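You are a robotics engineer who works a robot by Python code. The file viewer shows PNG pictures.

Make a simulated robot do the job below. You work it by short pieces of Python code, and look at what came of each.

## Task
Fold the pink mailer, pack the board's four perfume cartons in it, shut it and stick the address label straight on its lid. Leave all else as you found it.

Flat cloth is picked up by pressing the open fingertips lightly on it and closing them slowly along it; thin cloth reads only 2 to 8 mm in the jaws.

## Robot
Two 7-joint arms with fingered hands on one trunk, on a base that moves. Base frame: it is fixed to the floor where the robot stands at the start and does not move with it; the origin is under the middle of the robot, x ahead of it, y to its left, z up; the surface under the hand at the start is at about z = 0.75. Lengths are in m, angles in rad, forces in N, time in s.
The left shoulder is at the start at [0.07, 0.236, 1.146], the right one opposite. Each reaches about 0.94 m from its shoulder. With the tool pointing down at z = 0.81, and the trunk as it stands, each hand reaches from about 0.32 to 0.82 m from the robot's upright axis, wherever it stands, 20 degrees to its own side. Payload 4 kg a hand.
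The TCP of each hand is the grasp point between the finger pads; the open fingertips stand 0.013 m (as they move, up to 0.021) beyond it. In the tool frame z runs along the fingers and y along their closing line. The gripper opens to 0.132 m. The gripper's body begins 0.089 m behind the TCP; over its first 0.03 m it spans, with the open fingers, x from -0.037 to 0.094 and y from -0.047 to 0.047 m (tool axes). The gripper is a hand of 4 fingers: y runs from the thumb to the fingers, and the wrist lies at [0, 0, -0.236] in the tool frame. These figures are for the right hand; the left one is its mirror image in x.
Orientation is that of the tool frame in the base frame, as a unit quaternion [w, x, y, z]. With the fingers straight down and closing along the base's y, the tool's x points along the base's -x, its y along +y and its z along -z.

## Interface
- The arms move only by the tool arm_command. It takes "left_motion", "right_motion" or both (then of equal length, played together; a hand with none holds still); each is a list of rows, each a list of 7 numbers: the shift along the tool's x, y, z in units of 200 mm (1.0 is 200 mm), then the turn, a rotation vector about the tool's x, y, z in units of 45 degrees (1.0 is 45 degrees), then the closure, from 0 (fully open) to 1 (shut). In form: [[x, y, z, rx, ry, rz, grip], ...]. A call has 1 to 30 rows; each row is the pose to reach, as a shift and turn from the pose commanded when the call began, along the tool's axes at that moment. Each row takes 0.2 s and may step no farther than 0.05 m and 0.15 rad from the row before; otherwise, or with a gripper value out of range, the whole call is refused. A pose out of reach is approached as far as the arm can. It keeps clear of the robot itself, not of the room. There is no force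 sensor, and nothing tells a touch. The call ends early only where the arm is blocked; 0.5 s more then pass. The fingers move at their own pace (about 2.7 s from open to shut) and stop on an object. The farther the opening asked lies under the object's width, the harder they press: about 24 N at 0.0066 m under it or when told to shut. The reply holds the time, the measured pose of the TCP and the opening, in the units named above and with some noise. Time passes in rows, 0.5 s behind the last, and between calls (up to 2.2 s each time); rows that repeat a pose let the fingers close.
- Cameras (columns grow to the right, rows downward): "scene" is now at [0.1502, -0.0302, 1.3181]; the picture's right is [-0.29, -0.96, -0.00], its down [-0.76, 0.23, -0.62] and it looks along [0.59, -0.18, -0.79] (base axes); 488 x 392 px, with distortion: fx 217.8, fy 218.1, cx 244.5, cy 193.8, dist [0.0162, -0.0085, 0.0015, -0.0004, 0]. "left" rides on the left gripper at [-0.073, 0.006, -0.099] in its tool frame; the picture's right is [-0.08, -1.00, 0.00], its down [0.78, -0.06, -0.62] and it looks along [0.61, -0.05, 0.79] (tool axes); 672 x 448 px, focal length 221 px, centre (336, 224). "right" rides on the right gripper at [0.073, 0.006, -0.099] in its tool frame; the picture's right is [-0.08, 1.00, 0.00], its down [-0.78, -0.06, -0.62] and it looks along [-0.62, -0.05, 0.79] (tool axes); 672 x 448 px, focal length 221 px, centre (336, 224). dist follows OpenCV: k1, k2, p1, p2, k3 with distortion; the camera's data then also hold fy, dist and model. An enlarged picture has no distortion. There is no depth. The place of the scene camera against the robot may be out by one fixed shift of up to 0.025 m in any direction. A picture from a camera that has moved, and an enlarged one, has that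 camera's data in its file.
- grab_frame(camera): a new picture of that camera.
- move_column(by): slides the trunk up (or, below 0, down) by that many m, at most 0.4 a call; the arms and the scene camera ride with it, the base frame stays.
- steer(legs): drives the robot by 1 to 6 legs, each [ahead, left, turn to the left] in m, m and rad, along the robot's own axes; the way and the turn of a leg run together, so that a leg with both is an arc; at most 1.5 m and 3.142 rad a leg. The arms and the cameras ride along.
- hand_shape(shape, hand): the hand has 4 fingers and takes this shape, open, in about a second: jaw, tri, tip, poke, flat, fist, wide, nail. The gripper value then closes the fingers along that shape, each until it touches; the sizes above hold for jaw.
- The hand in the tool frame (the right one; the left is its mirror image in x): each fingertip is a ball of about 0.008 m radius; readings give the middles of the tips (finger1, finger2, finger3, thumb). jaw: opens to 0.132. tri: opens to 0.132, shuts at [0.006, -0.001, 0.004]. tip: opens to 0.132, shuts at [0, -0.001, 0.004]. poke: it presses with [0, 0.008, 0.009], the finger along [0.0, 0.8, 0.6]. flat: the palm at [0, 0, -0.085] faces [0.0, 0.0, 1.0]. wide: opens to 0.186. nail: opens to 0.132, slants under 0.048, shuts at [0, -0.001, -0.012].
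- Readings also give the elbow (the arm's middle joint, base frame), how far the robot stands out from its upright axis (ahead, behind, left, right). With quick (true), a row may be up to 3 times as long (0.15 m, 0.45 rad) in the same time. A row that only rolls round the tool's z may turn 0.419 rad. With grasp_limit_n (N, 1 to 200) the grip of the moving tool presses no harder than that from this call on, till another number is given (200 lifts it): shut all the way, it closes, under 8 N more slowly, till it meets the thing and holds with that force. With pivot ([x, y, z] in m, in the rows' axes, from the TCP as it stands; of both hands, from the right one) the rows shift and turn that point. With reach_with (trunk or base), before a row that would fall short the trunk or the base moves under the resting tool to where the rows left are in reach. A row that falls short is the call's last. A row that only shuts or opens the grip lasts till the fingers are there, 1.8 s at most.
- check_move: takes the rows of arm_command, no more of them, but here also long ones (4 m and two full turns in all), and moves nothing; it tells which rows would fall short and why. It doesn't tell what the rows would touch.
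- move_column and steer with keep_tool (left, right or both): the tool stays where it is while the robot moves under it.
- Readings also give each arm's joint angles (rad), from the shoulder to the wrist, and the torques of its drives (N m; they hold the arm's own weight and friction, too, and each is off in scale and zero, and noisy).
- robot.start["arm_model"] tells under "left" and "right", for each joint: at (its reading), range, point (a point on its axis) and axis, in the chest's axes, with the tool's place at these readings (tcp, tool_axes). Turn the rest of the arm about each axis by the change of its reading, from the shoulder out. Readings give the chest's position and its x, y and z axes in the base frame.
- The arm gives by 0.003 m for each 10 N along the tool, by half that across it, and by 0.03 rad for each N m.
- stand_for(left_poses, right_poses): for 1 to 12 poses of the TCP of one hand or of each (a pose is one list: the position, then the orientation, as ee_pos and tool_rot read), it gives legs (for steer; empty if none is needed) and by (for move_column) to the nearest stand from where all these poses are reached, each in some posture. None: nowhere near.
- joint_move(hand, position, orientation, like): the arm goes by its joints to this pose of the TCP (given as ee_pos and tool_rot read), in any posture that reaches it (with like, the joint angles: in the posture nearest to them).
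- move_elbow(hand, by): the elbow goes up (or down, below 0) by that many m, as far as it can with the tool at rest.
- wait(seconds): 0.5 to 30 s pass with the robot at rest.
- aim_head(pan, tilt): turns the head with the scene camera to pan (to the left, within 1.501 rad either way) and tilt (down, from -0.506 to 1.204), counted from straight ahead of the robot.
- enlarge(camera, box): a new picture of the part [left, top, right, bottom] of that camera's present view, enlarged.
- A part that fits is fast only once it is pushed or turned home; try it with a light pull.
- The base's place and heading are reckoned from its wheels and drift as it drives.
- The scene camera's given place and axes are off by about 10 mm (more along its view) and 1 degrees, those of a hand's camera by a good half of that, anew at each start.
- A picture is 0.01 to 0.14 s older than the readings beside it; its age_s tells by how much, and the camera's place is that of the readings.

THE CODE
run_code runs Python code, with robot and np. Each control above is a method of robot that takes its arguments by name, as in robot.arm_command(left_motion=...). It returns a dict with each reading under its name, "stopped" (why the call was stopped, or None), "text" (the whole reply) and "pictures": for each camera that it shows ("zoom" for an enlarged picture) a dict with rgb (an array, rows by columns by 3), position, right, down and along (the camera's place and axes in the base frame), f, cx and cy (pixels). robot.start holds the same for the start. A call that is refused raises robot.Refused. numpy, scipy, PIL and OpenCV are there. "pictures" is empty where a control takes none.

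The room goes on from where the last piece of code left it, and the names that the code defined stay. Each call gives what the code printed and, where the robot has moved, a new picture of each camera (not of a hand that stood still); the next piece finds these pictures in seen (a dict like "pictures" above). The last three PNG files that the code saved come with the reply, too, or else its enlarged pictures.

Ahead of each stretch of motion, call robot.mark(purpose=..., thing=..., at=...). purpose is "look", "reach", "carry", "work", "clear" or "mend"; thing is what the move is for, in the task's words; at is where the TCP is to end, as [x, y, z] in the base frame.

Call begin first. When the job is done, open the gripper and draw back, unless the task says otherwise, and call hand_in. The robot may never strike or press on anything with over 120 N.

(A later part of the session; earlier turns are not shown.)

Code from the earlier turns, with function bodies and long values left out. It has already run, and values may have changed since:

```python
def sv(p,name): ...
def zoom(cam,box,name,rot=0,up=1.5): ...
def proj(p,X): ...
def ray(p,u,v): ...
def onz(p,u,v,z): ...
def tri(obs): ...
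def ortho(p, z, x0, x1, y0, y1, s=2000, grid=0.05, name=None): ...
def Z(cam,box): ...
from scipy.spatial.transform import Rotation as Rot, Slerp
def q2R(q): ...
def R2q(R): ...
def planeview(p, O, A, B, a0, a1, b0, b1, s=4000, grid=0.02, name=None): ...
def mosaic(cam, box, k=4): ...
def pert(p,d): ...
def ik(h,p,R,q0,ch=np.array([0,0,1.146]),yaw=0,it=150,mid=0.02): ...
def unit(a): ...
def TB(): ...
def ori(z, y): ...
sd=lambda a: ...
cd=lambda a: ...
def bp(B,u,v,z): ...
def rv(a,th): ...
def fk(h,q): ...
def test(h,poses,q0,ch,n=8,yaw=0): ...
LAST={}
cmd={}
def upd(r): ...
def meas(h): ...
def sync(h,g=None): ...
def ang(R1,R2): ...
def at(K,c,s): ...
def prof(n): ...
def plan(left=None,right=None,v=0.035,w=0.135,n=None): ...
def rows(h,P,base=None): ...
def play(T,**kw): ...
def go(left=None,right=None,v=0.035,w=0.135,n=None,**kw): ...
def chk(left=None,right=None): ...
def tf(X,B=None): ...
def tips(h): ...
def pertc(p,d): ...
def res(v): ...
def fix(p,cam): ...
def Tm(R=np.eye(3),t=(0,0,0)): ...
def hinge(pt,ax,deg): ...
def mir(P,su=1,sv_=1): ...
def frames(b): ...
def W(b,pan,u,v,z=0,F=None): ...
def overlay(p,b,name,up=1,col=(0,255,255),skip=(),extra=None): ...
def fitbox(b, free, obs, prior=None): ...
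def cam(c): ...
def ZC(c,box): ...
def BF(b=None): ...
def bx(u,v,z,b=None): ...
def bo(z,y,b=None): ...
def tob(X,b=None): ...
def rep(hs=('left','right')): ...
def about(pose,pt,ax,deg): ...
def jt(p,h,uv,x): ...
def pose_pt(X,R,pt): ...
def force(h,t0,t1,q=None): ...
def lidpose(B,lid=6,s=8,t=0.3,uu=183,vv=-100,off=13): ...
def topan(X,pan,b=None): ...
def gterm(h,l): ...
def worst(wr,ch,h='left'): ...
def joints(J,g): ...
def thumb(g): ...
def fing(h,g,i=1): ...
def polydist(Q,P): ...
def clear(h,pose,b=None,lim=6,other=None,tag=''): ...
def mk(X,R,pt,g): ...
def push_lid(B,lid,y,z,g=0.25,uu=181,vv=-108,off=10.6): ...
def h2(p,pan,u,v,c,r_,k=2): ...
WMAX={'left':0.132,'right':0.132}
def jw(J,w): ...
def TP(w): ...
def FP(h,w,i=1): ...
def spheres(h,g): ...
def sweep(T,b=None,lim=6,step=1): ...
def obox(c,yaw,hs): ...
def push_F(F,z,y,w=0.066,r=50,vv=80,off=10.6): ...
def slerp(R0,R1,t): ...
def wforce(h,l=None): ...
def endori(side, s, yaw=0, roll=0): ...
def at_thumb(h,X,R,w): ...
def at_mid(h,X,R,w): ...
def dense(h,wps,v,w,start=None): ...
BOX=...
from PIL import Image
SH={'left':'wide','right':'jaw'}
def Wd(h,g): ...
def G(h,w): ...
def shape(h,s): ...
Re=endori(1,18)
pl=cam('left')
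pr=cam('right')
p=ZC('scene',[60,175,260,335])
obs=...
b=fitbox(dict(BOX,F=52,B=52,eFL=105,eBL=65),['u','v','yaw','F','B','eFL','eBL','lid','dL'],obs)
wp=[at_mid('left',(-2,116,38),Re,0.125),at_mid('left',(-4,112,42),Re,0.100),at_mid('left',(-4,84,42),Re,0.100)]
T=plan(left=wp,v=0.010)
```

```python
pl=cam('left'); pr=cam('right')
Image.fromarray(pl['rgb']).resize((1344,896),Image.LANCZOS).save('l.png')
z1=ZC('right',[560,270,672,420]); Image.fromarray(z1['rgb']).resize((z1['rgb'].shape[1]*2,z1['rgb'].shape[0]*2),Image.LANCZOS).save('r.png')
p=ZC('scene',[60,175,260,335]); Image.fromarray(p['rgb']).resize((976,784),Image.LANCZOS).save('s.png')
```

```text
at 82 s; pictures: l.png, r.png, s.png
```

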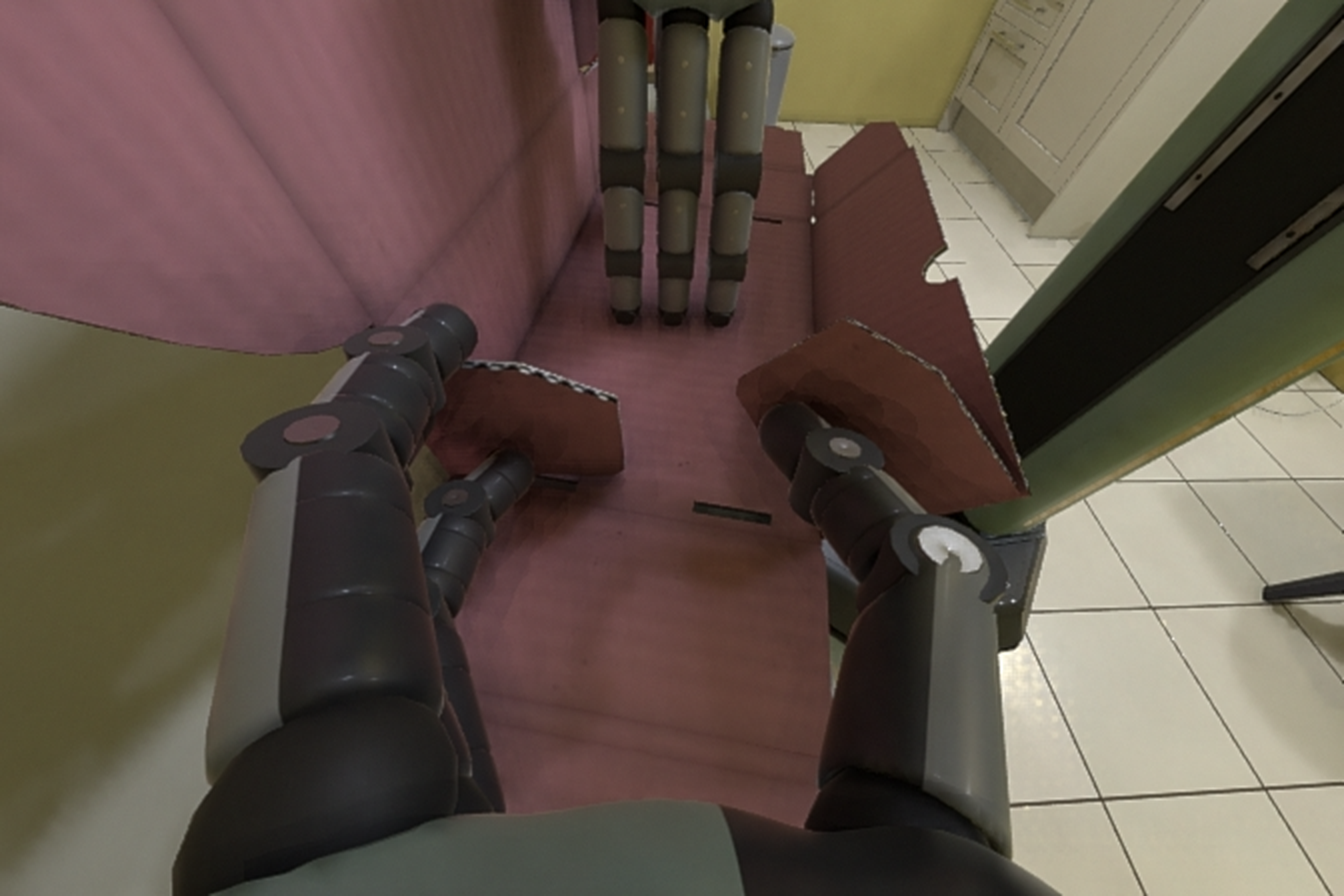

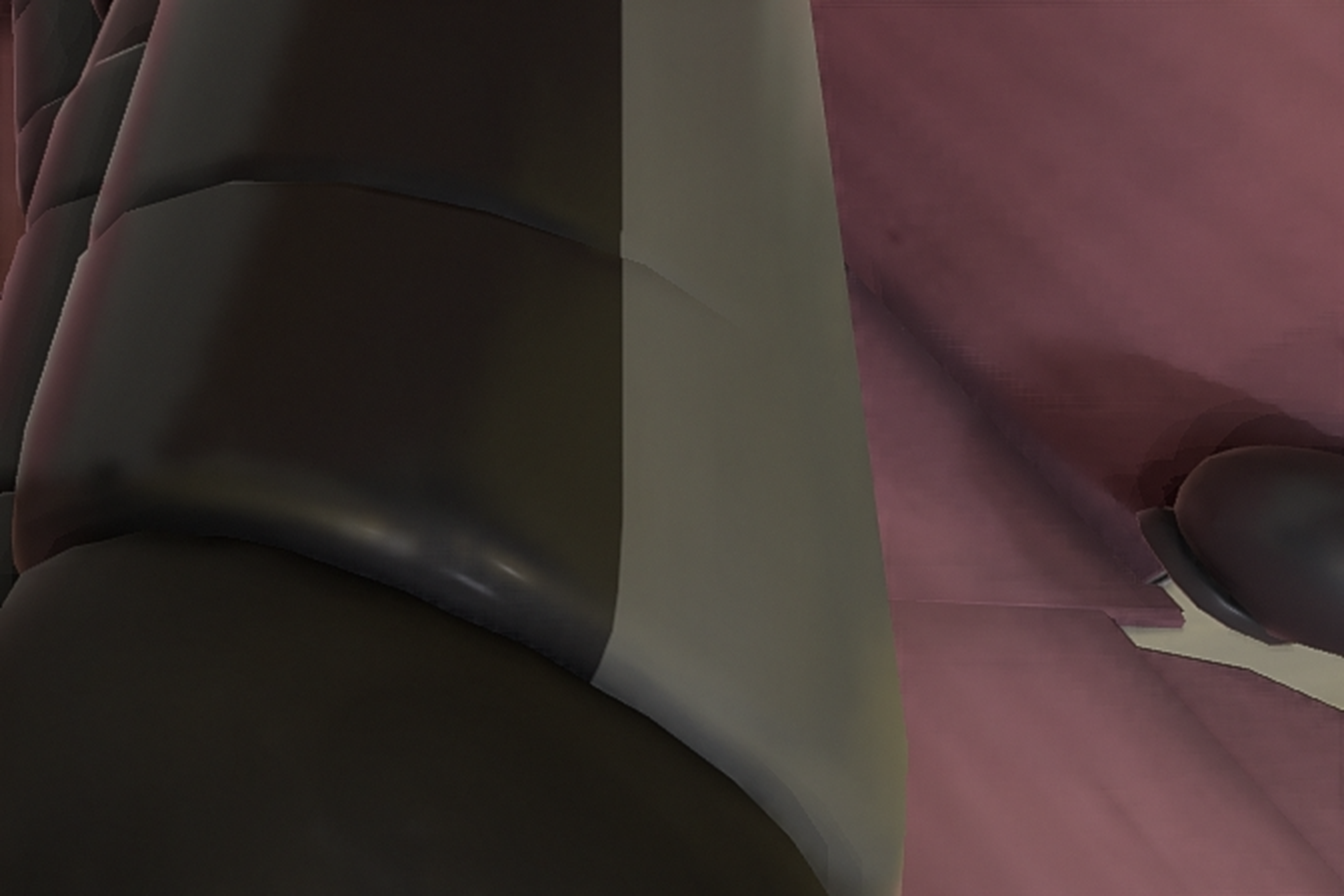

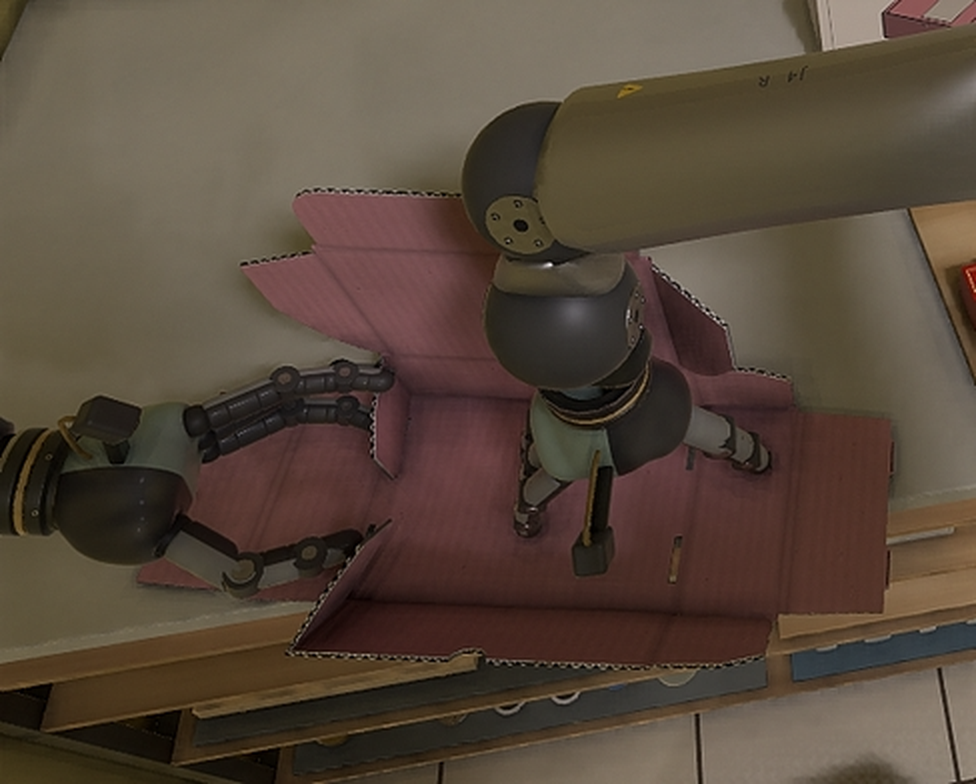

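```python
Image.fromarray(pr['rgb']).resize((1344,896),Image.LANCZOS).save('r.png')
obs=[h2(pl,'base',22,104,577,488),
h2(pl,'base',-22,99.7,695,502),h2(pl,'base',-51,99.7,770,513),h2(pl,'base',-51,104,770,524),h2(pl,'base',-22,104,693,513),
h2(pl,'F',-132,105.3,1031,493),h2(pl,'F',-132,-105.3,917,148),h2(pl,'eFL',-114,170,852,320),h2(pl,'eBL',76,170,623,465),h2(pl,'eBL',114,170,618,400),h2(pl,'base',-69,-108,813,222),
h2(p,'F',-132,105.3,287,653),h2(p,'dL',240,151.5,240,265),h2(p,'lid',266,97.5,313,250),h2(p,'iR',-63.3,-239.2,883,613),h2(p,'iR',63.3,-239.2,890,420),h2(p,'eFL',-76,170,390,520),h2(p,'base',-22,-101.8,679,538),h2(p,'base',-51,-101.8,675,583)]
b=fitbox(dict(BOX,F=52,B=80,eFL=125,eBL=95),['u','v','yaw','F','B','eFL','eBL','lid','dL'],obs)
overlay(pl,b,'l.png',2); overlay(p,b,'s.png',2); overlay(pr,b,'r.png',2)
```

```text
{'u': -162.0, 'v': -74.4, 'yaw': -11.8, 'F': 49.5, 'B': 88.3, 'eFL': 118.6, 'eBL': 99.9, 'lid': 1.4, 'dL': -2.1} res [2.7 0.5 1.7 1.4 0.2 2.5 1.2 2.1 1.5 0.3 1.  2.1 2.8 1.7 2.6 3.1 2.4 2.6
 0.7]
at 82 s; pictures: l.png, s.png, r.png
```

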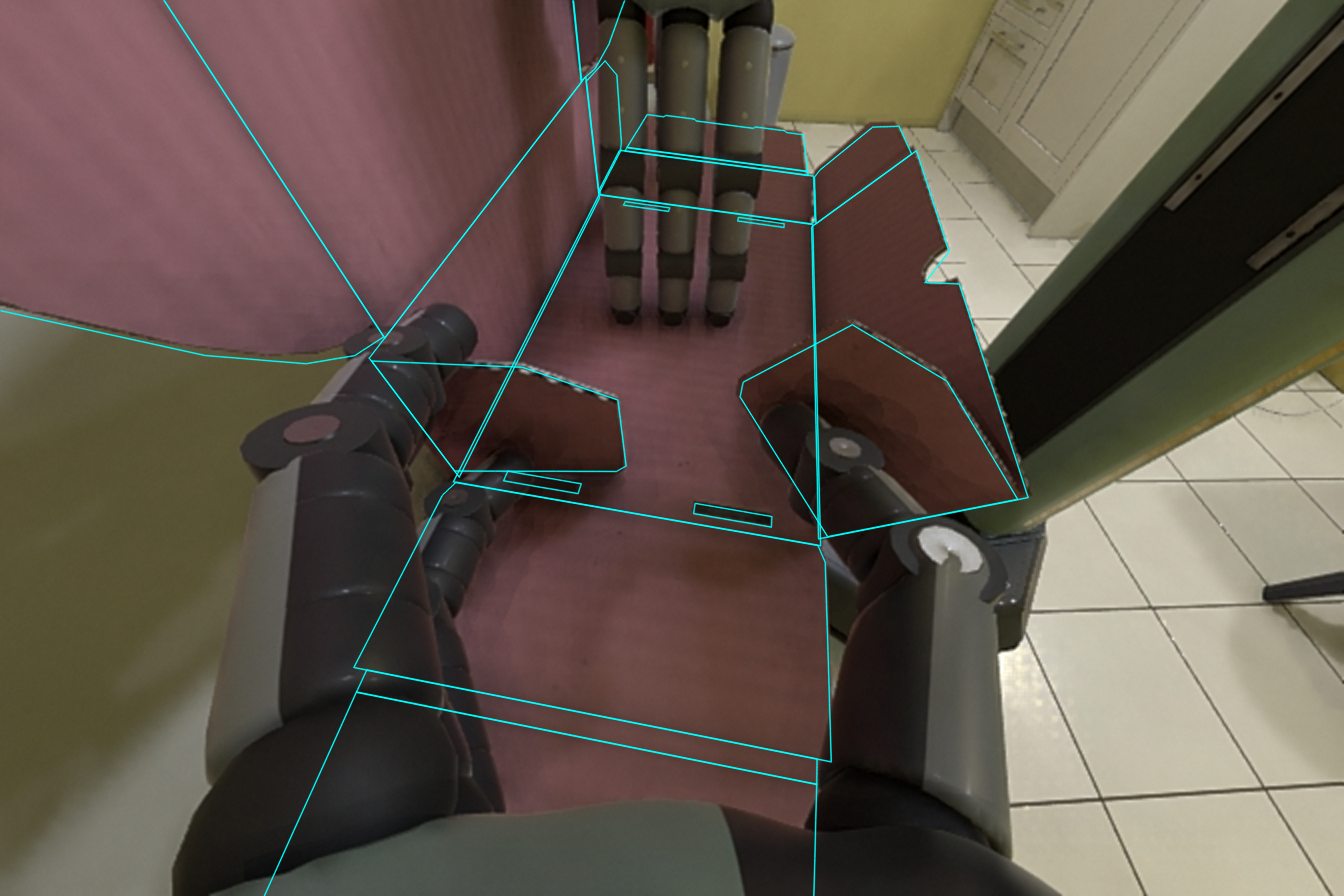

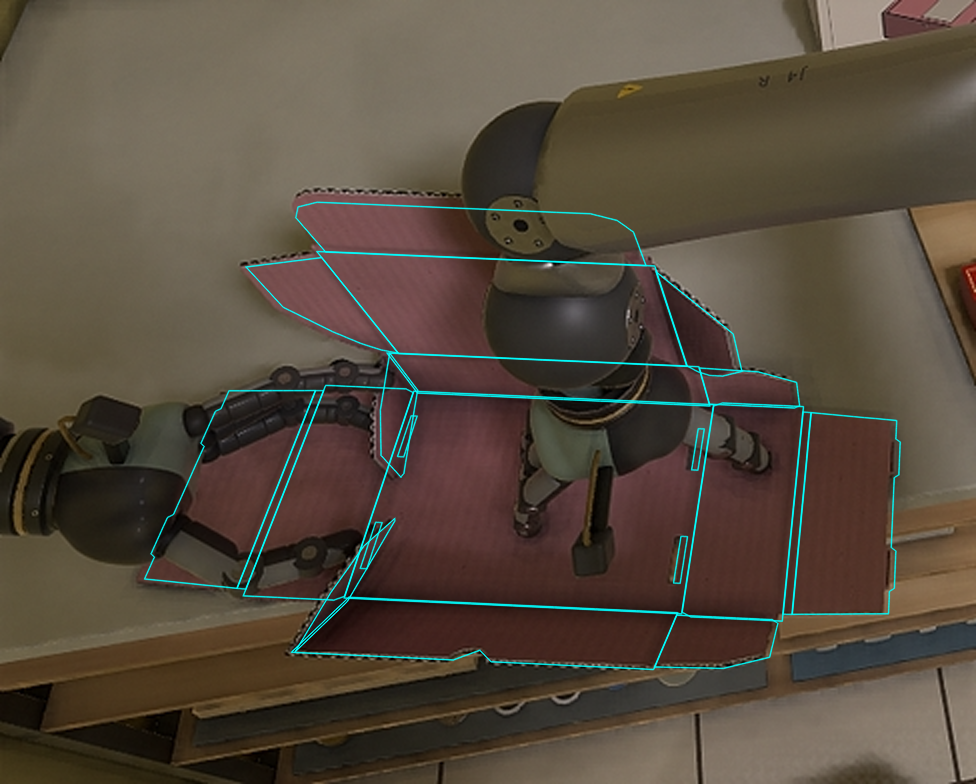

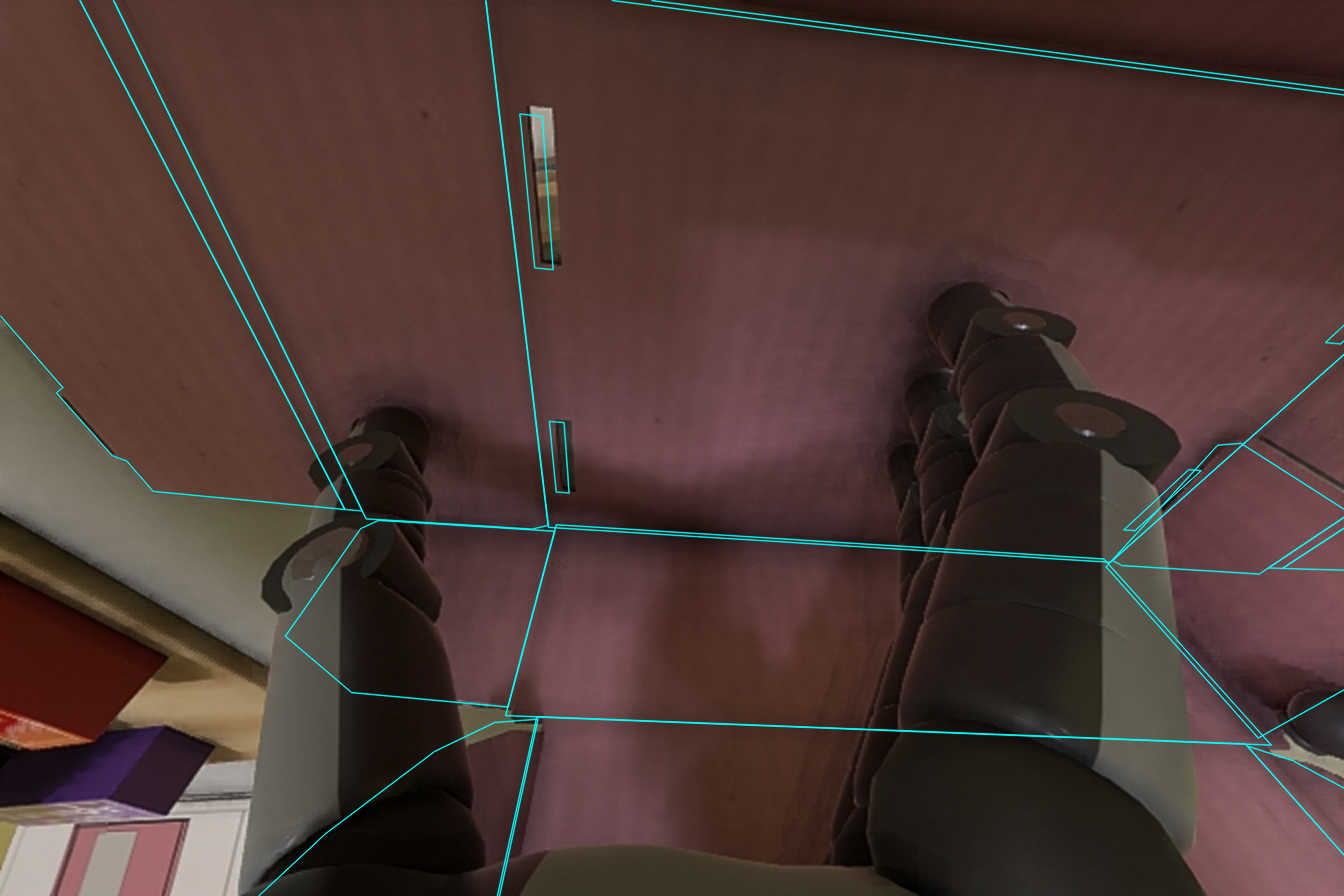

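```python
BOX.update(b); BOX['v']=-75.5
ch0=np.array(LAST['chest position']); print(ch0)
def flapori(side,gam,th,dip=0):
    # hand at a side flap's near edge, thumb on its outer face; th = flap angle; gam = slant toward the crease
    e=np.array([0,side*cd(th),sd(th)]); n=np.array([0,-side*sd(th),cd(th)]); z=np.array([cd(gam),0,0])-sd(gam)*e
    return z*cd(dip)-n*sd(dip), n*cd(dip)+z*sd(dip)
def flappt(side,a,th,u,off=0): return np.array([u,side*(108+a*cd(th)-off*sd(th)),a*sd(th)+off*cd(th)])
def topori(side,tilt,lean=0,yaw=0):
    # fingers inboard, thumb outboard; tilt: wrist outboard; lean: wrist toward the robot
    z=np.array([sd(lean),-side*sd(tilt)*cd(lean),-cd(tilt)*cd(lean)]); y=np.array([0,-side*cd(tilt),sd(tilt)])
    Rz=rv(np.array([0,0,1.]),np.radians(yaw)); return bo(Rz@z,Rz@y)
B0=dict(BOX)
for dz in (0,-0.08,-0.14):
    ch=ch0+[0,0,dz]; print('dz',dz)
    BOX.update(B0)
    Lp_=[('now',cmd['left'][0],cmd['left'][1])]+[(n,)+at_mid('left',X,endori(1,s,yw,ro),w)[:2] for n,X,s,yw,ro,w in [('out',(10,160,50),18,0,0,.186),('hook',(35,95,45),18,0,10,.186),('corner',(0,95,31),18,0,0,.142)]]
    test('left',Lp_,LAST['left_joint angles'],ch)
    BOX.update(u=-165,v=-70,yaw=0)
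    test('left',[('corner0',)+at_mid('left',(0,95,31),endori(1,18),.142)[:2]],LAST['left_joint angles'],ch)
    Rp_=[('now',cmd['right'][0],cmd['right'][1]),('up',bx(0,-150,150),topori(-1,10)),('end',bx(0,-170,55),endori(-1,24)),('endin',bx(0,-80,42),endori(-1,24)),('end',bx(0,-170,55),endori(-1,24))]
    for th in (0,45,90): Rp_.append(('flap%d'%th,bx(*flappt(-1,105,th,-48)),bo(*flapori(-1,40,th))))
    Rp_+=[('push',bx(0,-170,90),topori(-1,55)),('push2',bx(0,-90,70),topori(-1,20)),('home',bx(0,-105,20),topori(-1,0))]
    test('right',Rp_,LAST['right_joint angles'],ch)
BOX.update(B0)
```

```text
[-0.0093 -0.0967  1.3243]
dz 0
now       [ 0.97  0.65 -1.93  0.76 -0.56  1.38  1.75] err 0.000 0.00 w0.000 elb [0.29 0.33 1.15]
out       [ 0.86  0.38 -2.04  0.1  -0.    1.83  2.21] err 0.009 0.01 w0.002 elb [0.3  0.24 1.1 ]
hook      [ 0.94  0.41 -2.06  0.4  -0.11  1.6   1.99] err 0.000 0.00 w0.007 elb [0.32 0.25 1.12]
corner    [ 0.95  0.5  -2.08  0.52 -0.26  1.56  1.97] err 0.000 0.00 w0.000 elb [0.31 0.28 1.13]
corner0   [ 0.86  0.73 -1.72  0.84 -0.63  1.25  1.7 ] err 0.000 0.00 w0.000 elb [0.27 0.35 1.14]
now       [ 1.15  0.   -1.84  1.26 -1.19 -0.32  1.39] err 0.000 0.00 w0.000 elb [ 0.37 -0.3   1.18]
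up        [ 1.55  0.4  -1.93  1.93 -1.06 -0.15  1.6 ] err 0.000 0.00 w0.000 elb [ 0.39 -0.44  1.31]
end       [ 0.35  0.77 -0.98  1.56 -0.63  0.35  1.91] err 0.000 0.00 w0.000 elb [ 0.17 -0.55  1.08]
endin     [ 0.35  0.54 -0.96  1.46 -0.66  0.2   1.87] err 0.000 0.00 w0.000 elb [ 0.18 -0.49  1.04]
end       [ 0.32  0.75 -0.93  1.55 -0.67  0.34  1.89] err 0.000 0.00 w0.000 elb [ 0.16 -0.55  1.07]
flap0     [-0.26  0.49 -0.94  1.35  0.56  0.65  0.44] err 0.000 0.00 w0.000 elb [-0.   -0.47  1.01]
flap45    [-0.24  0.64 -1.09  2.03  0.68 -0.35 -0.45] err 0.000 0.00 w0.000 elb [ 0.   -0.52  1.03]
flap90    [-0.41 -0.18 -0.96  1.89  1.2  -0.4  -2.02] err 0.000 0.00 w0.000 elb [-0.06 -0.24  1.01]
push      [ 0.45  0.84 -1.02  1.79 -0.7   0.08  0.54] err 0.000 0.00 w0.000 elb [ 0.18 -0.57  1.11]
push2     [ 1.13  0.4  -1.67  1.71 -0.98 -0.35  1.25] err 0.000 0.00 w0.000 elb [ 0.36 -0.44  1.18]
home      [ 1.23  0.08 -1.91  1.42 -1.16 -0.27  1.45] err 0.000 0.00 w0.000 elb [ 0.38 -0.33  1.2 ]
dz -0.08
now       [ 1.08  0.85 -1.79  1.1  -0.78  1.22  1.7 ] err 0.000 0.00 w0.000 elb [0.28 0.38 1.12]
out       [ 1.2   0.67 -2.15  0.77 -0.49  1.57  1.85] err 0.000 0.00 w0.000 elb [0.32 0.33 1.13]
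hook      [ 1.18  0.63 -1.99  0.86 -0.64  1.4   1.63] err 0.000 0.00 w0.000 elb [0.33 0.32 1.12]
corner    [ 1.16  0.7  -1.99  0.92 -0.71  1.38  1.69] err 0.000 0.00 w0.000 elb [0.31 0.34 1.12]
corner0   [ 0.9   0.94 -1.56  1.19 -0.76  1.09  1.75] err 0.000 0.00 w0.000 elb [0.24 0.4  1.1 ]
now       [ 1.43 -0.   -1.98  1.5  -1.16 -0.11  1.64] err 0.000 0.00 w0.000 elb [ 0.4  -0.3   1.19]
up        [ 1.78  0.4  -1.94  2.04 -1.06  0.02  1.73] err 0.000 0.00 w0.000 elb [ 0.38 -0.44  1.3 ]
end       [ 0.39  0.9  -0.96  1.81 -0.62  0.27  2.1 ] err 0.000 0.00 w0.000 elb [ 0.16 -0.59  1.03]
endin     [ 0.38  0.64 -0.92  1.73 -0.69  0.1   2.06] err 0.000 0.00 w0.000 elb [ 0.18 -0.52  0.98]
end       [ 0.34  0.87 -0.87  1.81 -0.68  0.26  2.07] err 0.000 0.00 w0.000 elb [ 0.16 -0.58  1.02]
flap0     [-0.28  0.67 -1.01  1.7   0.62  0.44  0.4 ] err 0.000 0.00 w0.000 elb [-0.01 -0.53  0.96]
flap45    [-0.27  0.67 -1.07  2.28  0.74 -0.51 -0.61] err 0.000 0.00 w0.000 elb [-0.   -0.53  0.96]
flap90    [-0.49 -0.32 -1.    2.09  1.28 -0.36 -2.35] err 0.000 0.00 w0.000 elb [-0.08 -0.2   0.95]
push      [ 0.03 -0.38  0.21  2.01  0.88 -1.99 -2.43] err 0.093 0.32 w0.030 elb [ 0.1  -0.21  0.92]
push2     [ 0.1  -0.15 -0.56  1.91  0.63 -1.92 -1.47] err 0.000 0.00 w0.063 elb [ 0.12 -0.26  0.91]
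home      [ 0.24 -0.03 -0.76  1.72  0.4  -1.95 -1.07] err 0.000 0.00 w0.000 elb [ 0.16 -0.3   0.91]
dz -0.14
now       [ 1.15  0.97 -1.71  1.29 -0.85  1.15  1.77] err 0.000 0.00 w0.000 elb [0.26 0.41 1.09]
out       [ 1.36  0.77 -2.14  0.98 -0.68  1.49  1.77] err 0.000 0.00 w0.000 elb [0.31 0.36 1.11]
hook      [ 1.27  0.75 -1.91  1.07 -0.79  1.31  1.62] err 0.000 0.00 w0.000 elb [0.32 0.35 1.09]
corner    [ 1.25  0.82 -1.91  1.13 -0.84  1.29  1.7 ] err 0.000 0.00 w0.000 elb [0.3  0.37 1.09]
corner0   [ 0.94  1.06 -1.48  1.39 -0.79  1.03  1.85] err 0.000 0.00 w0.000 elb [0.22 0.43 1.07]
now       [ 1.62 -0.   -2.01  1.63 -1.13  0.02  1.76] err 0.000 0.00 w0.000 elb [ 0.4  -0.3   1.19]
up        [ 1.94  0.41 -1.91  2.08 -1.07  0.17  1.79] err 0.000 0.00 w0.000 elb [ 0.37 -0.44  1.29]
end       [ 0.47  0.98 -0.96  1.97 -0.61  0.24  2.26] err 0.000 0.00 w0.000 elb [ 0.17 -0.61  1.  ]
endin     [ 0.44  0.7  -0.9   1.89 -0.72  0.04  2.21] err 0.000 0.00 w0.000 elb [ 0.19 -0.54  0.94]
end       [ 0.38  0.94 -0.83  1.97 -0.7   0.22  2.22] err 0.000 0.00 w0.000 elb [ 0.16 -0.6   0.99]
flap0     [-0.28  0.79 -1.05  1.93  0.66  0.31  0.36] err 0.000 0.00 w0.000 elb [ 0.   -0.56  0.93]
flap45    [-0.32  0.62 -1.01  2.46  0.77 -0.64 -0.78] err 0.000 0.00 w0.000 elb [-0.02 -0.51  0.9 ]
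flap90    [-0.45 -0.38 -1.1   2.2   1.45 -0.33 -2.58] err 0.005 0.03 w0.000 elb [-0.06 -0.18  0.9 ]
push      [ 2.95  2.55  2.55  2.25  1.45 -1.99 -2.45] err 0.274 0.92 w0.716 elb [ 0.03 -0.51  0.89]
push2     [ 2.95  2.55  2.47  2.28  0.59 -1.99 -1.43] err 0.331 0.58 w0.319 elb [ 0.02 -0.51  0.89]
home      [ 2.95  2.55  2.4   2.16  0.24 -1.99 -1.11] err 0.341 0.48 w0.339 elb [ 0.02 -0.51  0.89]
at 82 s; pictures: none, as the robot has not moved
```

```python
print(np.round(tob(cmd['left'][0]),1), np.round(np.degrees(Rot.from_matrix(cmd['left'][1]@endori(1,18).T).as_rotvec()),1))
def at_f(h,X,R,w,i=1): return mk(bx(*X),R,FP(h,w,i),G(h,w))
brest=dict(BOX,F=52,B=54,eFL=62,eBL=52)
p0=cmd['left']
w1=(p0[0]+(bx(0,34,4)-bx(0,0,0)),p0[1],p0[2])
w2=at_mid('left',(-5,148,58),endori(1,24,3,6),0.14)
w3=at_f('left',(100,146,42),endori(1,24,3,14),0.186)
for w_ in (w1,w2,w3): clear('left',w_,brest,lim=8)
for u in (125,132,140):
    for ro in (13,18):
        for v in (125,110,96): clear('left',at_f('left',(u,v,32),endori(1,20,0,ro),0.186),brest,lim=6,tag='u%d ro%d v%d'%(u,ro,v))
chk(left=[w1,w2,w3,at_f('left',(132,125,32),endori(1,22,0,15),0.186),at_f('left',(132,96,32),endori(1,20,0,15),0.186)]);
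```

```text
[-14.6  98.6  43.4] [-0.   0.   5.1]
 [-15, 133, 47] thT-eFL:-5 f1d-eBL:0 f2d-eBL:-9 f3T-eBL:-3
 [-5, 150, 59] f2T-eBL:4
 [2, 139, 17] f1T-eBL:8 thm-table:7
u125 ro13 v125 [26, 121, 8] f1d-dL:-2 thd-oL:-10 thm-sL:-3 thm-iL:-0 palm-iL:0 fin-iL:-9 f3T-table:5 thd-table:-10 palm-table:2 fin-table:-7
u125 ro13 v110 [26, 106, 8] f1d-B:3 f1T-lid:2 f1d-eBL:5 f1d-dL:-8 thd-oL:-10 thm-sL:4 palm-iL:0 fin-iL:-9 f3T-table:5 thd-table:-10 palm-table:2 fin-table:-7
u125 ro13 v96 [26, 92, 8] thd-base:-1 thT-F:1 f1d-B:-1 f1d-lid:-5 thT-eFL:2 f1m-eBL:-3 f1d-dL:-10 thd-oL:-10 palm-iL:0 fin-iL:-9 f3T-table:5 thd-table:-9 palm-table:2 fin-table:-7
u125 ro18 v125 [28, 124, 0] f1d-dL:-2 thm-oL:-7 thm-sL:-11 thm-iL:-11 palm-iL:-9 fin-iL:-7 f3T-table:6 thm-table:-12 palm-table:-7 fin-table:-11
u125 ro18 v110 [28, 109, 0] f1d-B:2 f1T-lid:1 f1d-eBL:3 f1d-dL:-8 thm-oL:-11 thm-sL:-9 thp-iL:-5 palm-iL:-9 fin-iL:-8 f3T-table:6 thm-table:-12 palm-table:-7 fin-table:-11
u125 ro18 v96 [28, 95, 0] f1d-B:-2 f1d-lid:-5 f1m-eBL:-4 f1d-dL:-9 thm-oL:-11 thp-sL:-1 thp-iL:3 palm-iL:-9 fin-iL:-8 f3T-table:6 thm-table:-12 palm-table:-7 fin-table:-11
u132 ro13 v125 [33, 121, 8] f1d-dL:1 thd-oL:-10 thm-sL:-3 thm-iL:-0 palm-iL:0 fin-iL:-9 f3T-table:5 thd-table:-10 palm-table:2 fin-table:-7
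u132 ro13 v110 [33, 106, 8] f1m-dL:-6 thd-oL:-10 thm-sL:4 palm-iL:0 fin-iL:-9 f3T-table:5 thd-table:-10 palm-table:2 fin-table:-7
u132 ro13 v96 [33, 92, 8] thT-base:-2 thT-F:0 f1m-B:2 f1d-lid:-0 thT-eFL:3 f1p-eBL:2 f1m-dL:-9 thd-oL:-10 palm-iL:0 fin-iL:-9 f3T-table:5 thd-table:-10 palm-table:2 fin-table:-7
u132 ro18 v125 [35, 124, 0] f1d-dL:1 thm-oL:-7 thm-sL:-11 thm-iL:-11 palm-iL:-9 fin-iL:-7 f3T-table:6 thm-table:-12 palm-table:-7 fin-table:-11
u132 ro18 v110 [35, 109, 0] f1d-dL:-5 thm-oL:-11 thm-sL:-9 thp-iL:-5 palm-iL:-9 fin-iL:-8 f3T-table:6 thm-table:-12 palm-table:-7 fin-table:-11
u132 ro18 v96 [35, 95, 0] f1m-B:1 f1d-lid:-1 f1m-eBL:1 f1m-dL:-9 thm-oL:-11 thp-sL:-1 thp-iL:3 palm-iL:-9 fin-iL:-8 f3T-table:6 thm-table:-12 palm-table:-7 fin-table:-11
u140 ro13 v125 [41, 121, 8] f1d-dL:4 thd-oL:-10 thm-sL:-3 thm-iL:-0 palm-iL:0 fin-iL:-9 f3T-table:5 thd-table:-10 palm-table:2 fin-table:-7
u140 ro13 v110 [41, 106, 8] f1m-dL:-3 thd-oL:-10 thm-sL:4 palm-iL:0 fin-iL:-9 f3T-table:5 thd-table:-10 palm-table:2 fin-table:-7
u140 ro13 v96 [41, 92, 8] thT-base:-2 thT-F:5 f1d-lid:5 thT-eFL:6 f1m-dL:-9 thd-oL:-10 palm-iL:0 fin-iL:-9 f3T-table:5 thd-table:-10 palm-table:2 fin-table:-7
u140 ro18 v125 [43, 124, 0] f1d-dL:4 thm-oL:-7 thm-sL:-11 thm-iL:-11 palm-iL:-9 fin-iL:-7 f3T-table:6 thm-table:-12 palm-table:-7 fin-table:-11
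u140 ro18 v110 [43, 109, 0] f1m-dL:-2 thm-oL:-11 thm-sL:-9 thp-iL:-5 palm-iL:-9 fin-iL:-7 f3T-table:6 thm-table:-12 palm-table:-7 fin-table:-11
u140 ro18 v96 [43, 95, 0] f1d-lid:5 f1m-dL:-7 thm-oL:-11 thp-sL:-1 thp-iL:3 palm-iL:-9 fin-iL:-8 f3T-table:6 thm-table:-12 palm-table:-7 fin-table:-11
left hand would fall short: row 4, 5 (row 4: the arm is stretched; short by 0.027 m and 0.052 rad; the last pose is in reach with the trunk moved by -0.15 m; with reach_with the robot looks for a place from which the rows are in reach)
left fingertips at the last pose, as now bent (base frame): [[0.54, 0.062, 0.789], [0.563, 0.067, 0.774], [0.547, 0.078, 0.745], [0.463, 0.107, 0.747]]
at 82 s; pictures: scene, left
```

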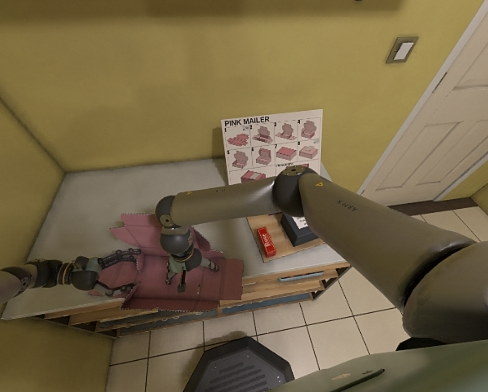

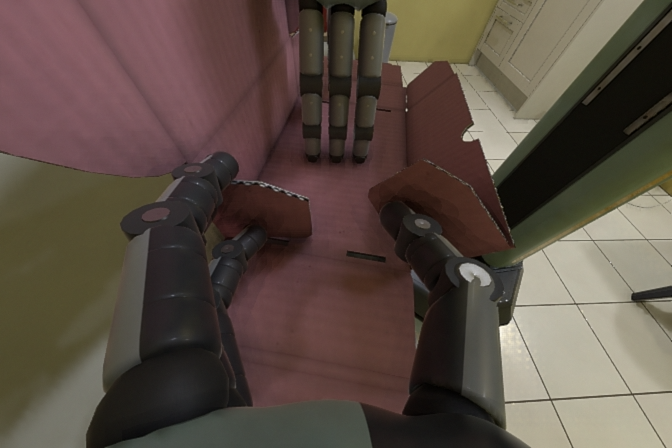

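```python
w1=(p0[0]+(bx(0,42,5)-bx(0,0,0)),p0[1],p0[2])
w2=at_mid('left',(0,152,56),endori(1,24,4,-3),0.135)
robot.mark(purpose='mend',thing='pink mailer: free the left fingers from the wall edge',at=[float(x) for x in w2[0]])
chk(left=[w1,w2])
r=go(left=[w1+(0.018,),w2],v=0.02); rep()
```

```text
every row is in reach
left fingertips at the last pose, as now bent (base frame): [[0.539, 0.137, 0.825], [0.556, 0.148, 0.806], [0.532, 0.159, 0.784], [0.448, 0.172, 0.809]]
left t=84.0 tcp(box) [-1.000e-01  1.529e+02  5.680e+01] err [-0.3 -2.4 -0.7] rot [-0.13 -0.14 -0.03] w 0.0843 elb [0.305 0.34  1.175] q [ 1.09  0.69 -2.16  0.76 -0.09  1.42  2.2 ]
   tool [[-23.2, 50.9, 6.3], [0.7, 50.6, 5.3], [22.6, 51.1, 6.0], [0.0, -52.6, 4.0]]
   box [[52.7, 142.4, 73.4], [50.6, 152.9, 51.9], [49.5, 161.0, 31.6], [-52.2, 144.6, 57.3]] tq [21.74, 6.75, 5.96, -1.37, 0.64, 0.8, 0.22]
right t=84.0 tcp(box) [ 13.7 -68.9  10.9] err [1.4 0.3 6.9] rot [0.23 0.01 0.19] w 0.1313 elb [ 0.37  -0.313  1.165] q [ 1.11  0.02 -1.74  1.28 -1.25 -0.39  1.36]
   tool [[22.7, 73.8, 4.9], [0.4, 73.9, 5.0], [-22.9, 73.8, 5.0], [0.2, -76.1, 3.0]]
   box [[-22.7, -0.8, 6.3], [-0.8, 3.6, 6.2], [22.1, 7.9, 6.2], [28.0, -143.6, 7.6]] tq [11.98, -2.9, 3.21, 0.31, 1.55, -0.25, -0.04]
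at 84 s; pictures: scene, left
```

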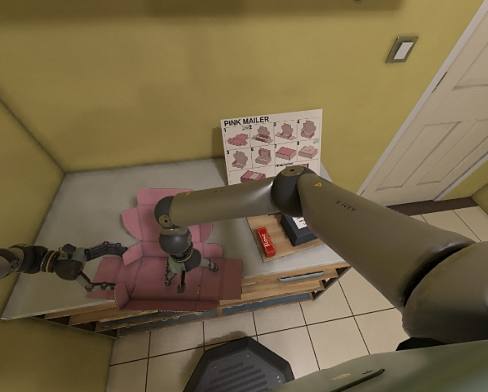

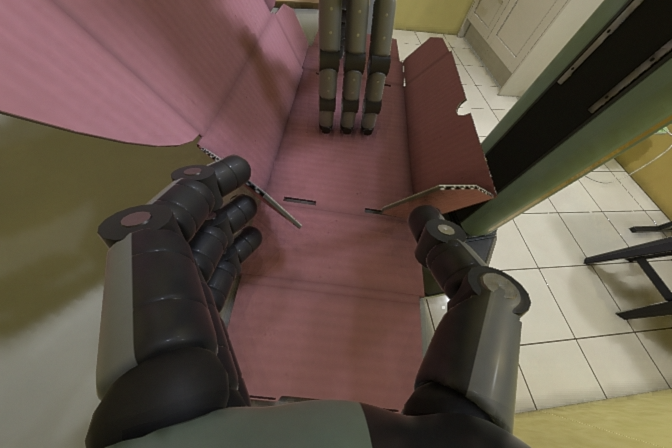

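```python
r=upd(robot.wait(seconds=0.5)); print(cmd['left'][2]); rep(('left',))
pl=cam('left'); Image.fromarray(pl['rgb']).resize((1344,896),Image.LANCZOS).save('l.png')
p=ZC('scene',[60,175,260,335]); Image.fromarray(p['rgb']).resize((976,784),Image.LANCZOS).save('s.png')
```

```text
0.37777777777777766
left t=85.0 tcp(box) [  0.3 152.8  57.2] err [-0.  -2.6 -0.3] rot [-0.13 -0.14 -0.03] w 0.1158 elb [0.305 0.34  1.175] q [ 1.09  0.69 -2.16  0.76 -0.09  1.42  2.2 ]
   tool [[-23.1, 65.2, 6.4], [-0.5, 66.4, 5.0], [22.9, 66.3, 5.4], [-0.6, -68.2, 4.9]]
   box [[67.3, 143.5, 73.0], [66.7, 154.0, 52.9], [64.9, 162.9, 31.4], [-67.2, 142.1, 58.6]] tq [21.22, 6.74, 6.34, -1.57, 0.69, 0.86, 0.23]
at 85 s; pictures: scene, left, l.png, s.png
```

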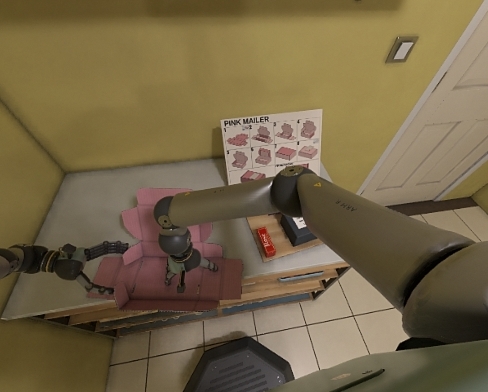

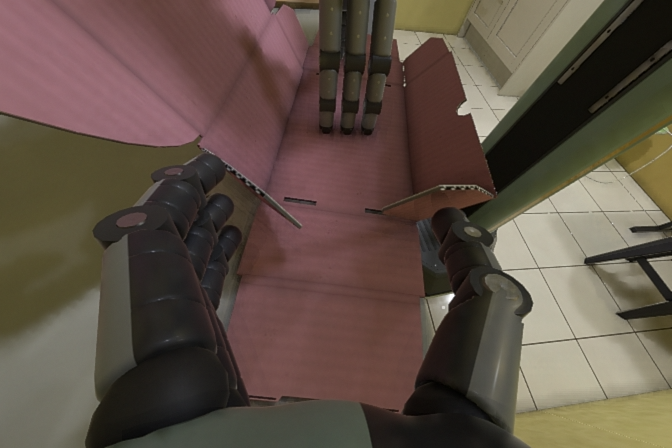

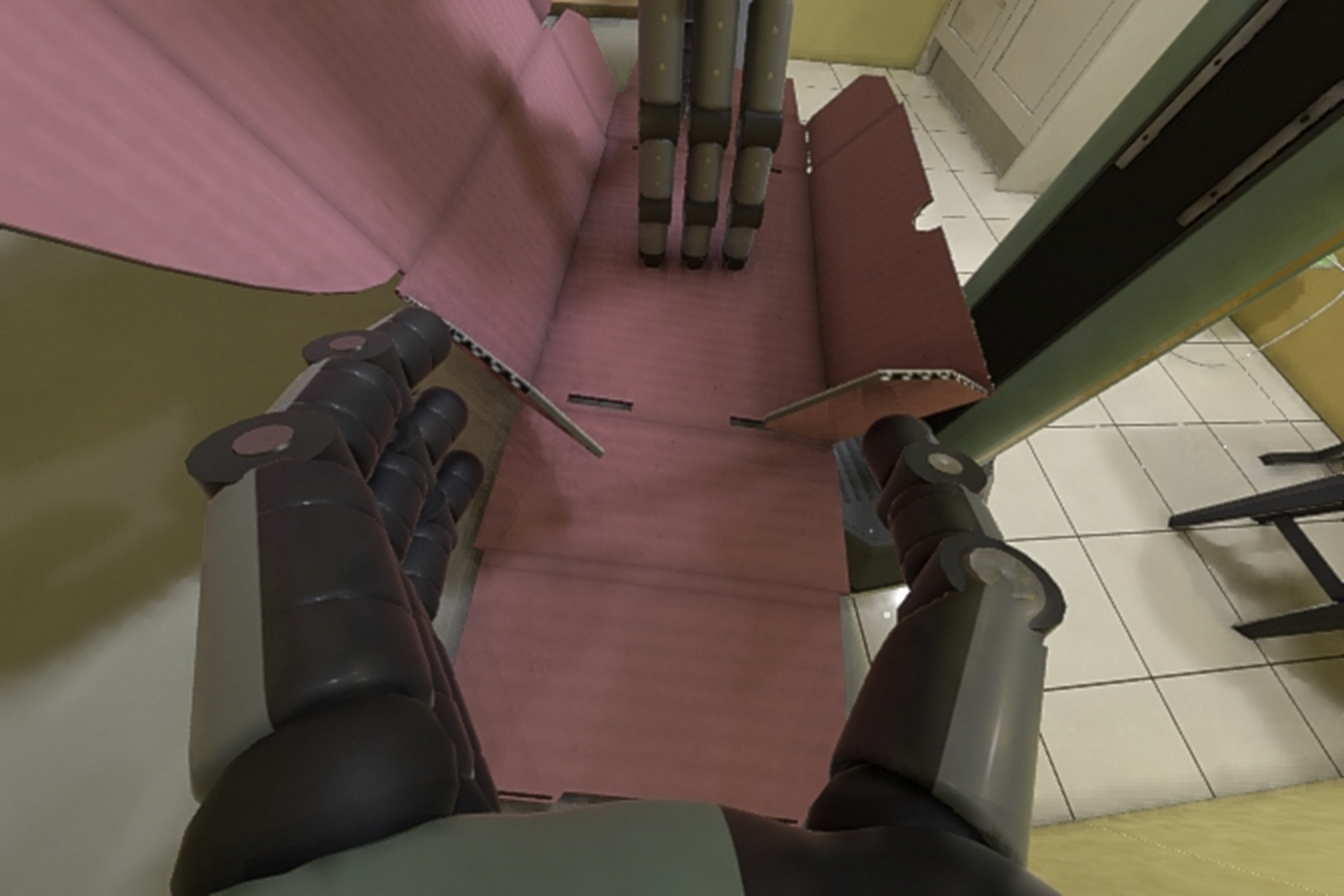

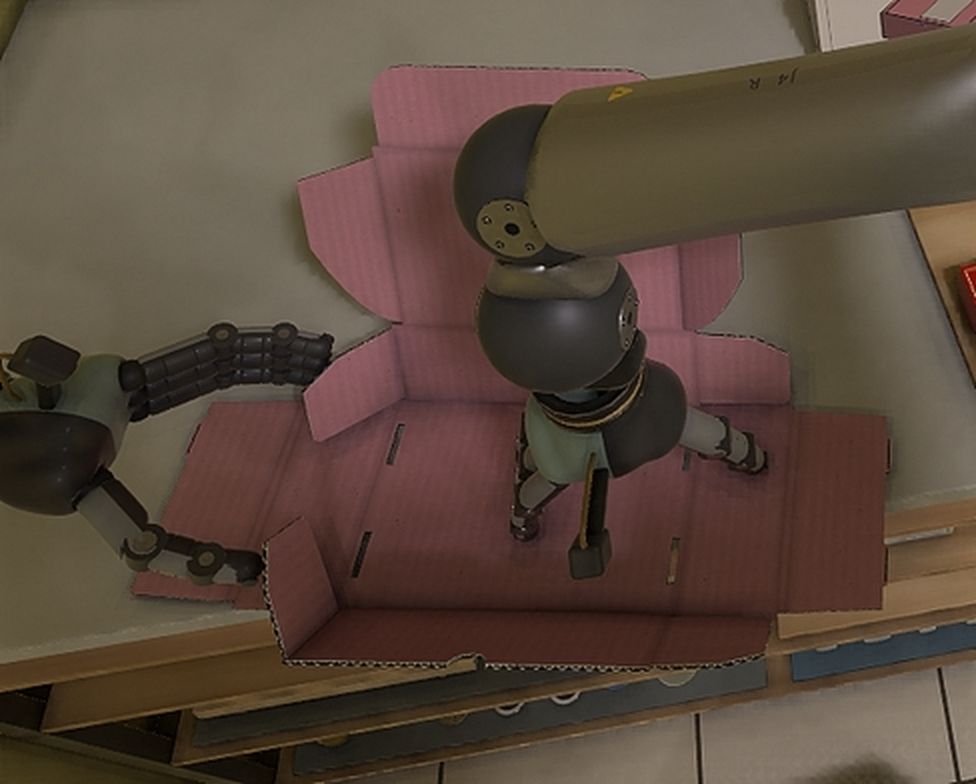

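```python
WM={'wide':0.186,'jaw':0.132,'tri':0.132,'tip':0.132,'nail':0.132}
def Wd(h,g): return WM[SH[h]]*(1-g)
def G(h,w): return float(np.clip(1-w/WM[SH[h]],0,1))
WMAX['left']=0.186
def shape(h,s):
    r=upd(robot.hand_shape(shape=s,hand=h)); SH[h]=s; WMAX[h]=WM.get(s,0.132); cmd[h][2]=0.0; return r
obs=[h2(pl,'base',51,99.7,569,394),h2(pl,'base',22,99.7,633,402),h2(pl,'base',22,104,631,411),h2(pl,'base',51,104,567,402),h2(pl,'base',-22,99.7,731,416),h2(pl,'base',-22,104,730,425),
h2(pl,'F',-132,105.3,992,392),h2(pl,'F',-132,-105.3,902,100),h2(pl,'eFL',-114,170,878,374),h2(pl,'eFL',-76,170,765,420),h2(pl,'eBL',76,170,603,454),h2(pl,'B',131.5,97.5,400,271),h2(pl,'oL',-70.5,172.2,849,594),h2(pl,'oL',70.5,172.2,474,548),
h2(p,'F',-132,105.3,283,661),h2(p,'dL',240,151.5,297,182),h2(p,'lid',266,97.5,374,147),h2(p,'iR',-63.3,-239.2,882,609),h2(p,'iR',63.3,-239.2,886,417),h2(p,'eFL',-76,170,300,517),h2(p,'eBL',76,170,315,441),h2(p,'base',-22,-101.8,676,538),h2(p,'base',-51,-101.8,672,582),h2(p,'base',51,101.8,400,423),h2(p,'base',-51,101.8,355,577)]
b=fitbox(dict(BOX,F=56,B=56,eFL=65,eBL=45),['u','v','yaw','F','B','eFL','eBL','lid','dL'],obs)
overlay(pl,b,'l.png',2); overlay(p,b,'s.png',2); BOX.update(b)
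for s in (14,18):
  for ro in (-14,-20):
    for u,v,z in ((140,135,30),(140,97,29),(125,97,29),(115,97,29)): clear('left',at_f('left',(u,v,z),endori(1,s,0,ro),0.186),BOX,lim=6,tag='s%d ro%d u%d v%d'%(s,ro,u,v))
```

```text
{'u': -163.7, 'v': -71.8, 'yaw': -10.5, 'F': 51.0, 'B': 58.6, 'eFL': 70.2, 'eBL': 54.0, 'lid': 2.3, 'dL': 1.6} res [0.9 1.5 1.2 0.9 1.4 0.8 1.  2.1 1.4 0.5 0.2 7.  1.1 1.  2.1 0.8 0.7 1.6
 1.9 3.  2.6 1.9 0.6 2.8 1.3]
s14 ro-14 u140 v135 [42, 118, 50] thT-eFL:-5 f3T-table:3
s14 ro-14 u140 v97 [42, 80, 49] f1m-dL:-6 f3T-table:2
s14 ro-14 u125 v97 [27, 80, 49] thm-eFL:-4 f1m-dL:-9 f3T-table:2
s14 ro-14 u115 v97 [17, 80, 49] f1m-B:1 f2m-B:5 f1d-lid:2 thm-eFL:-6 f1m-eBL:2 f2m-eBL:5 f1m-dL:-8 f3T-table:2
s14 ro-20 u140 v135 [45, 115, 60] f3T-table:3
s14 ro-20 u140 v97 [45, 77, 59] f1p-dL:-7 f3T-table:2
s14 ro-20 u125 v97 [30, 77, 59] f1m-dL:-8 f3T-table:2
s14 ro-20 u115 v97 [20, 77, 59] f1m-B:3 f2m-B:4 f1d-lid:3 f1m-eBL:5 f2m-eBL:4 f1m-dL:-9 f3T-table:2
s18 ro-14 u140 v135 [42, 116, 48] thd-eFL:-6 f3T-table:3
s18 ro-14 u140 v97 [42, 78, 47] f1m-dL:-9 f3T-table:2
s18 ro-14 u125 v97 [27, 78, 47] thm-eFL:-2 f1m-dL:-10 f3T-table:2
s18 ro-14 u115 v97 [17, 78, 47] f1m-B:1 f2m-B:4 f1d-lid:0 thm-eFL:-6 f1m-eBL:2 f2m-eBL:4 f1m-dL:-9 f3T-table:2
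s18 ro-20 u140 v135 [45, 113, 58] f3T-table:4
s18 ro-20 u140 v97 [45, 75, 57] f1p-dL:-9 f3T-table:3
s18 ro-20 u125 v97 [30, 75, 57] f1m-dL:-9 f3T-table:3
s18 ro-20 u115 v97 [20, 75, 57] f1m-B:2 f2m-B:3 f1d-lid:2 f1m-eBL:4 f2p-eBL:3 f1m-dL:-8 f3T-table:3
at 85 s; pictures: l.png, s.png
```

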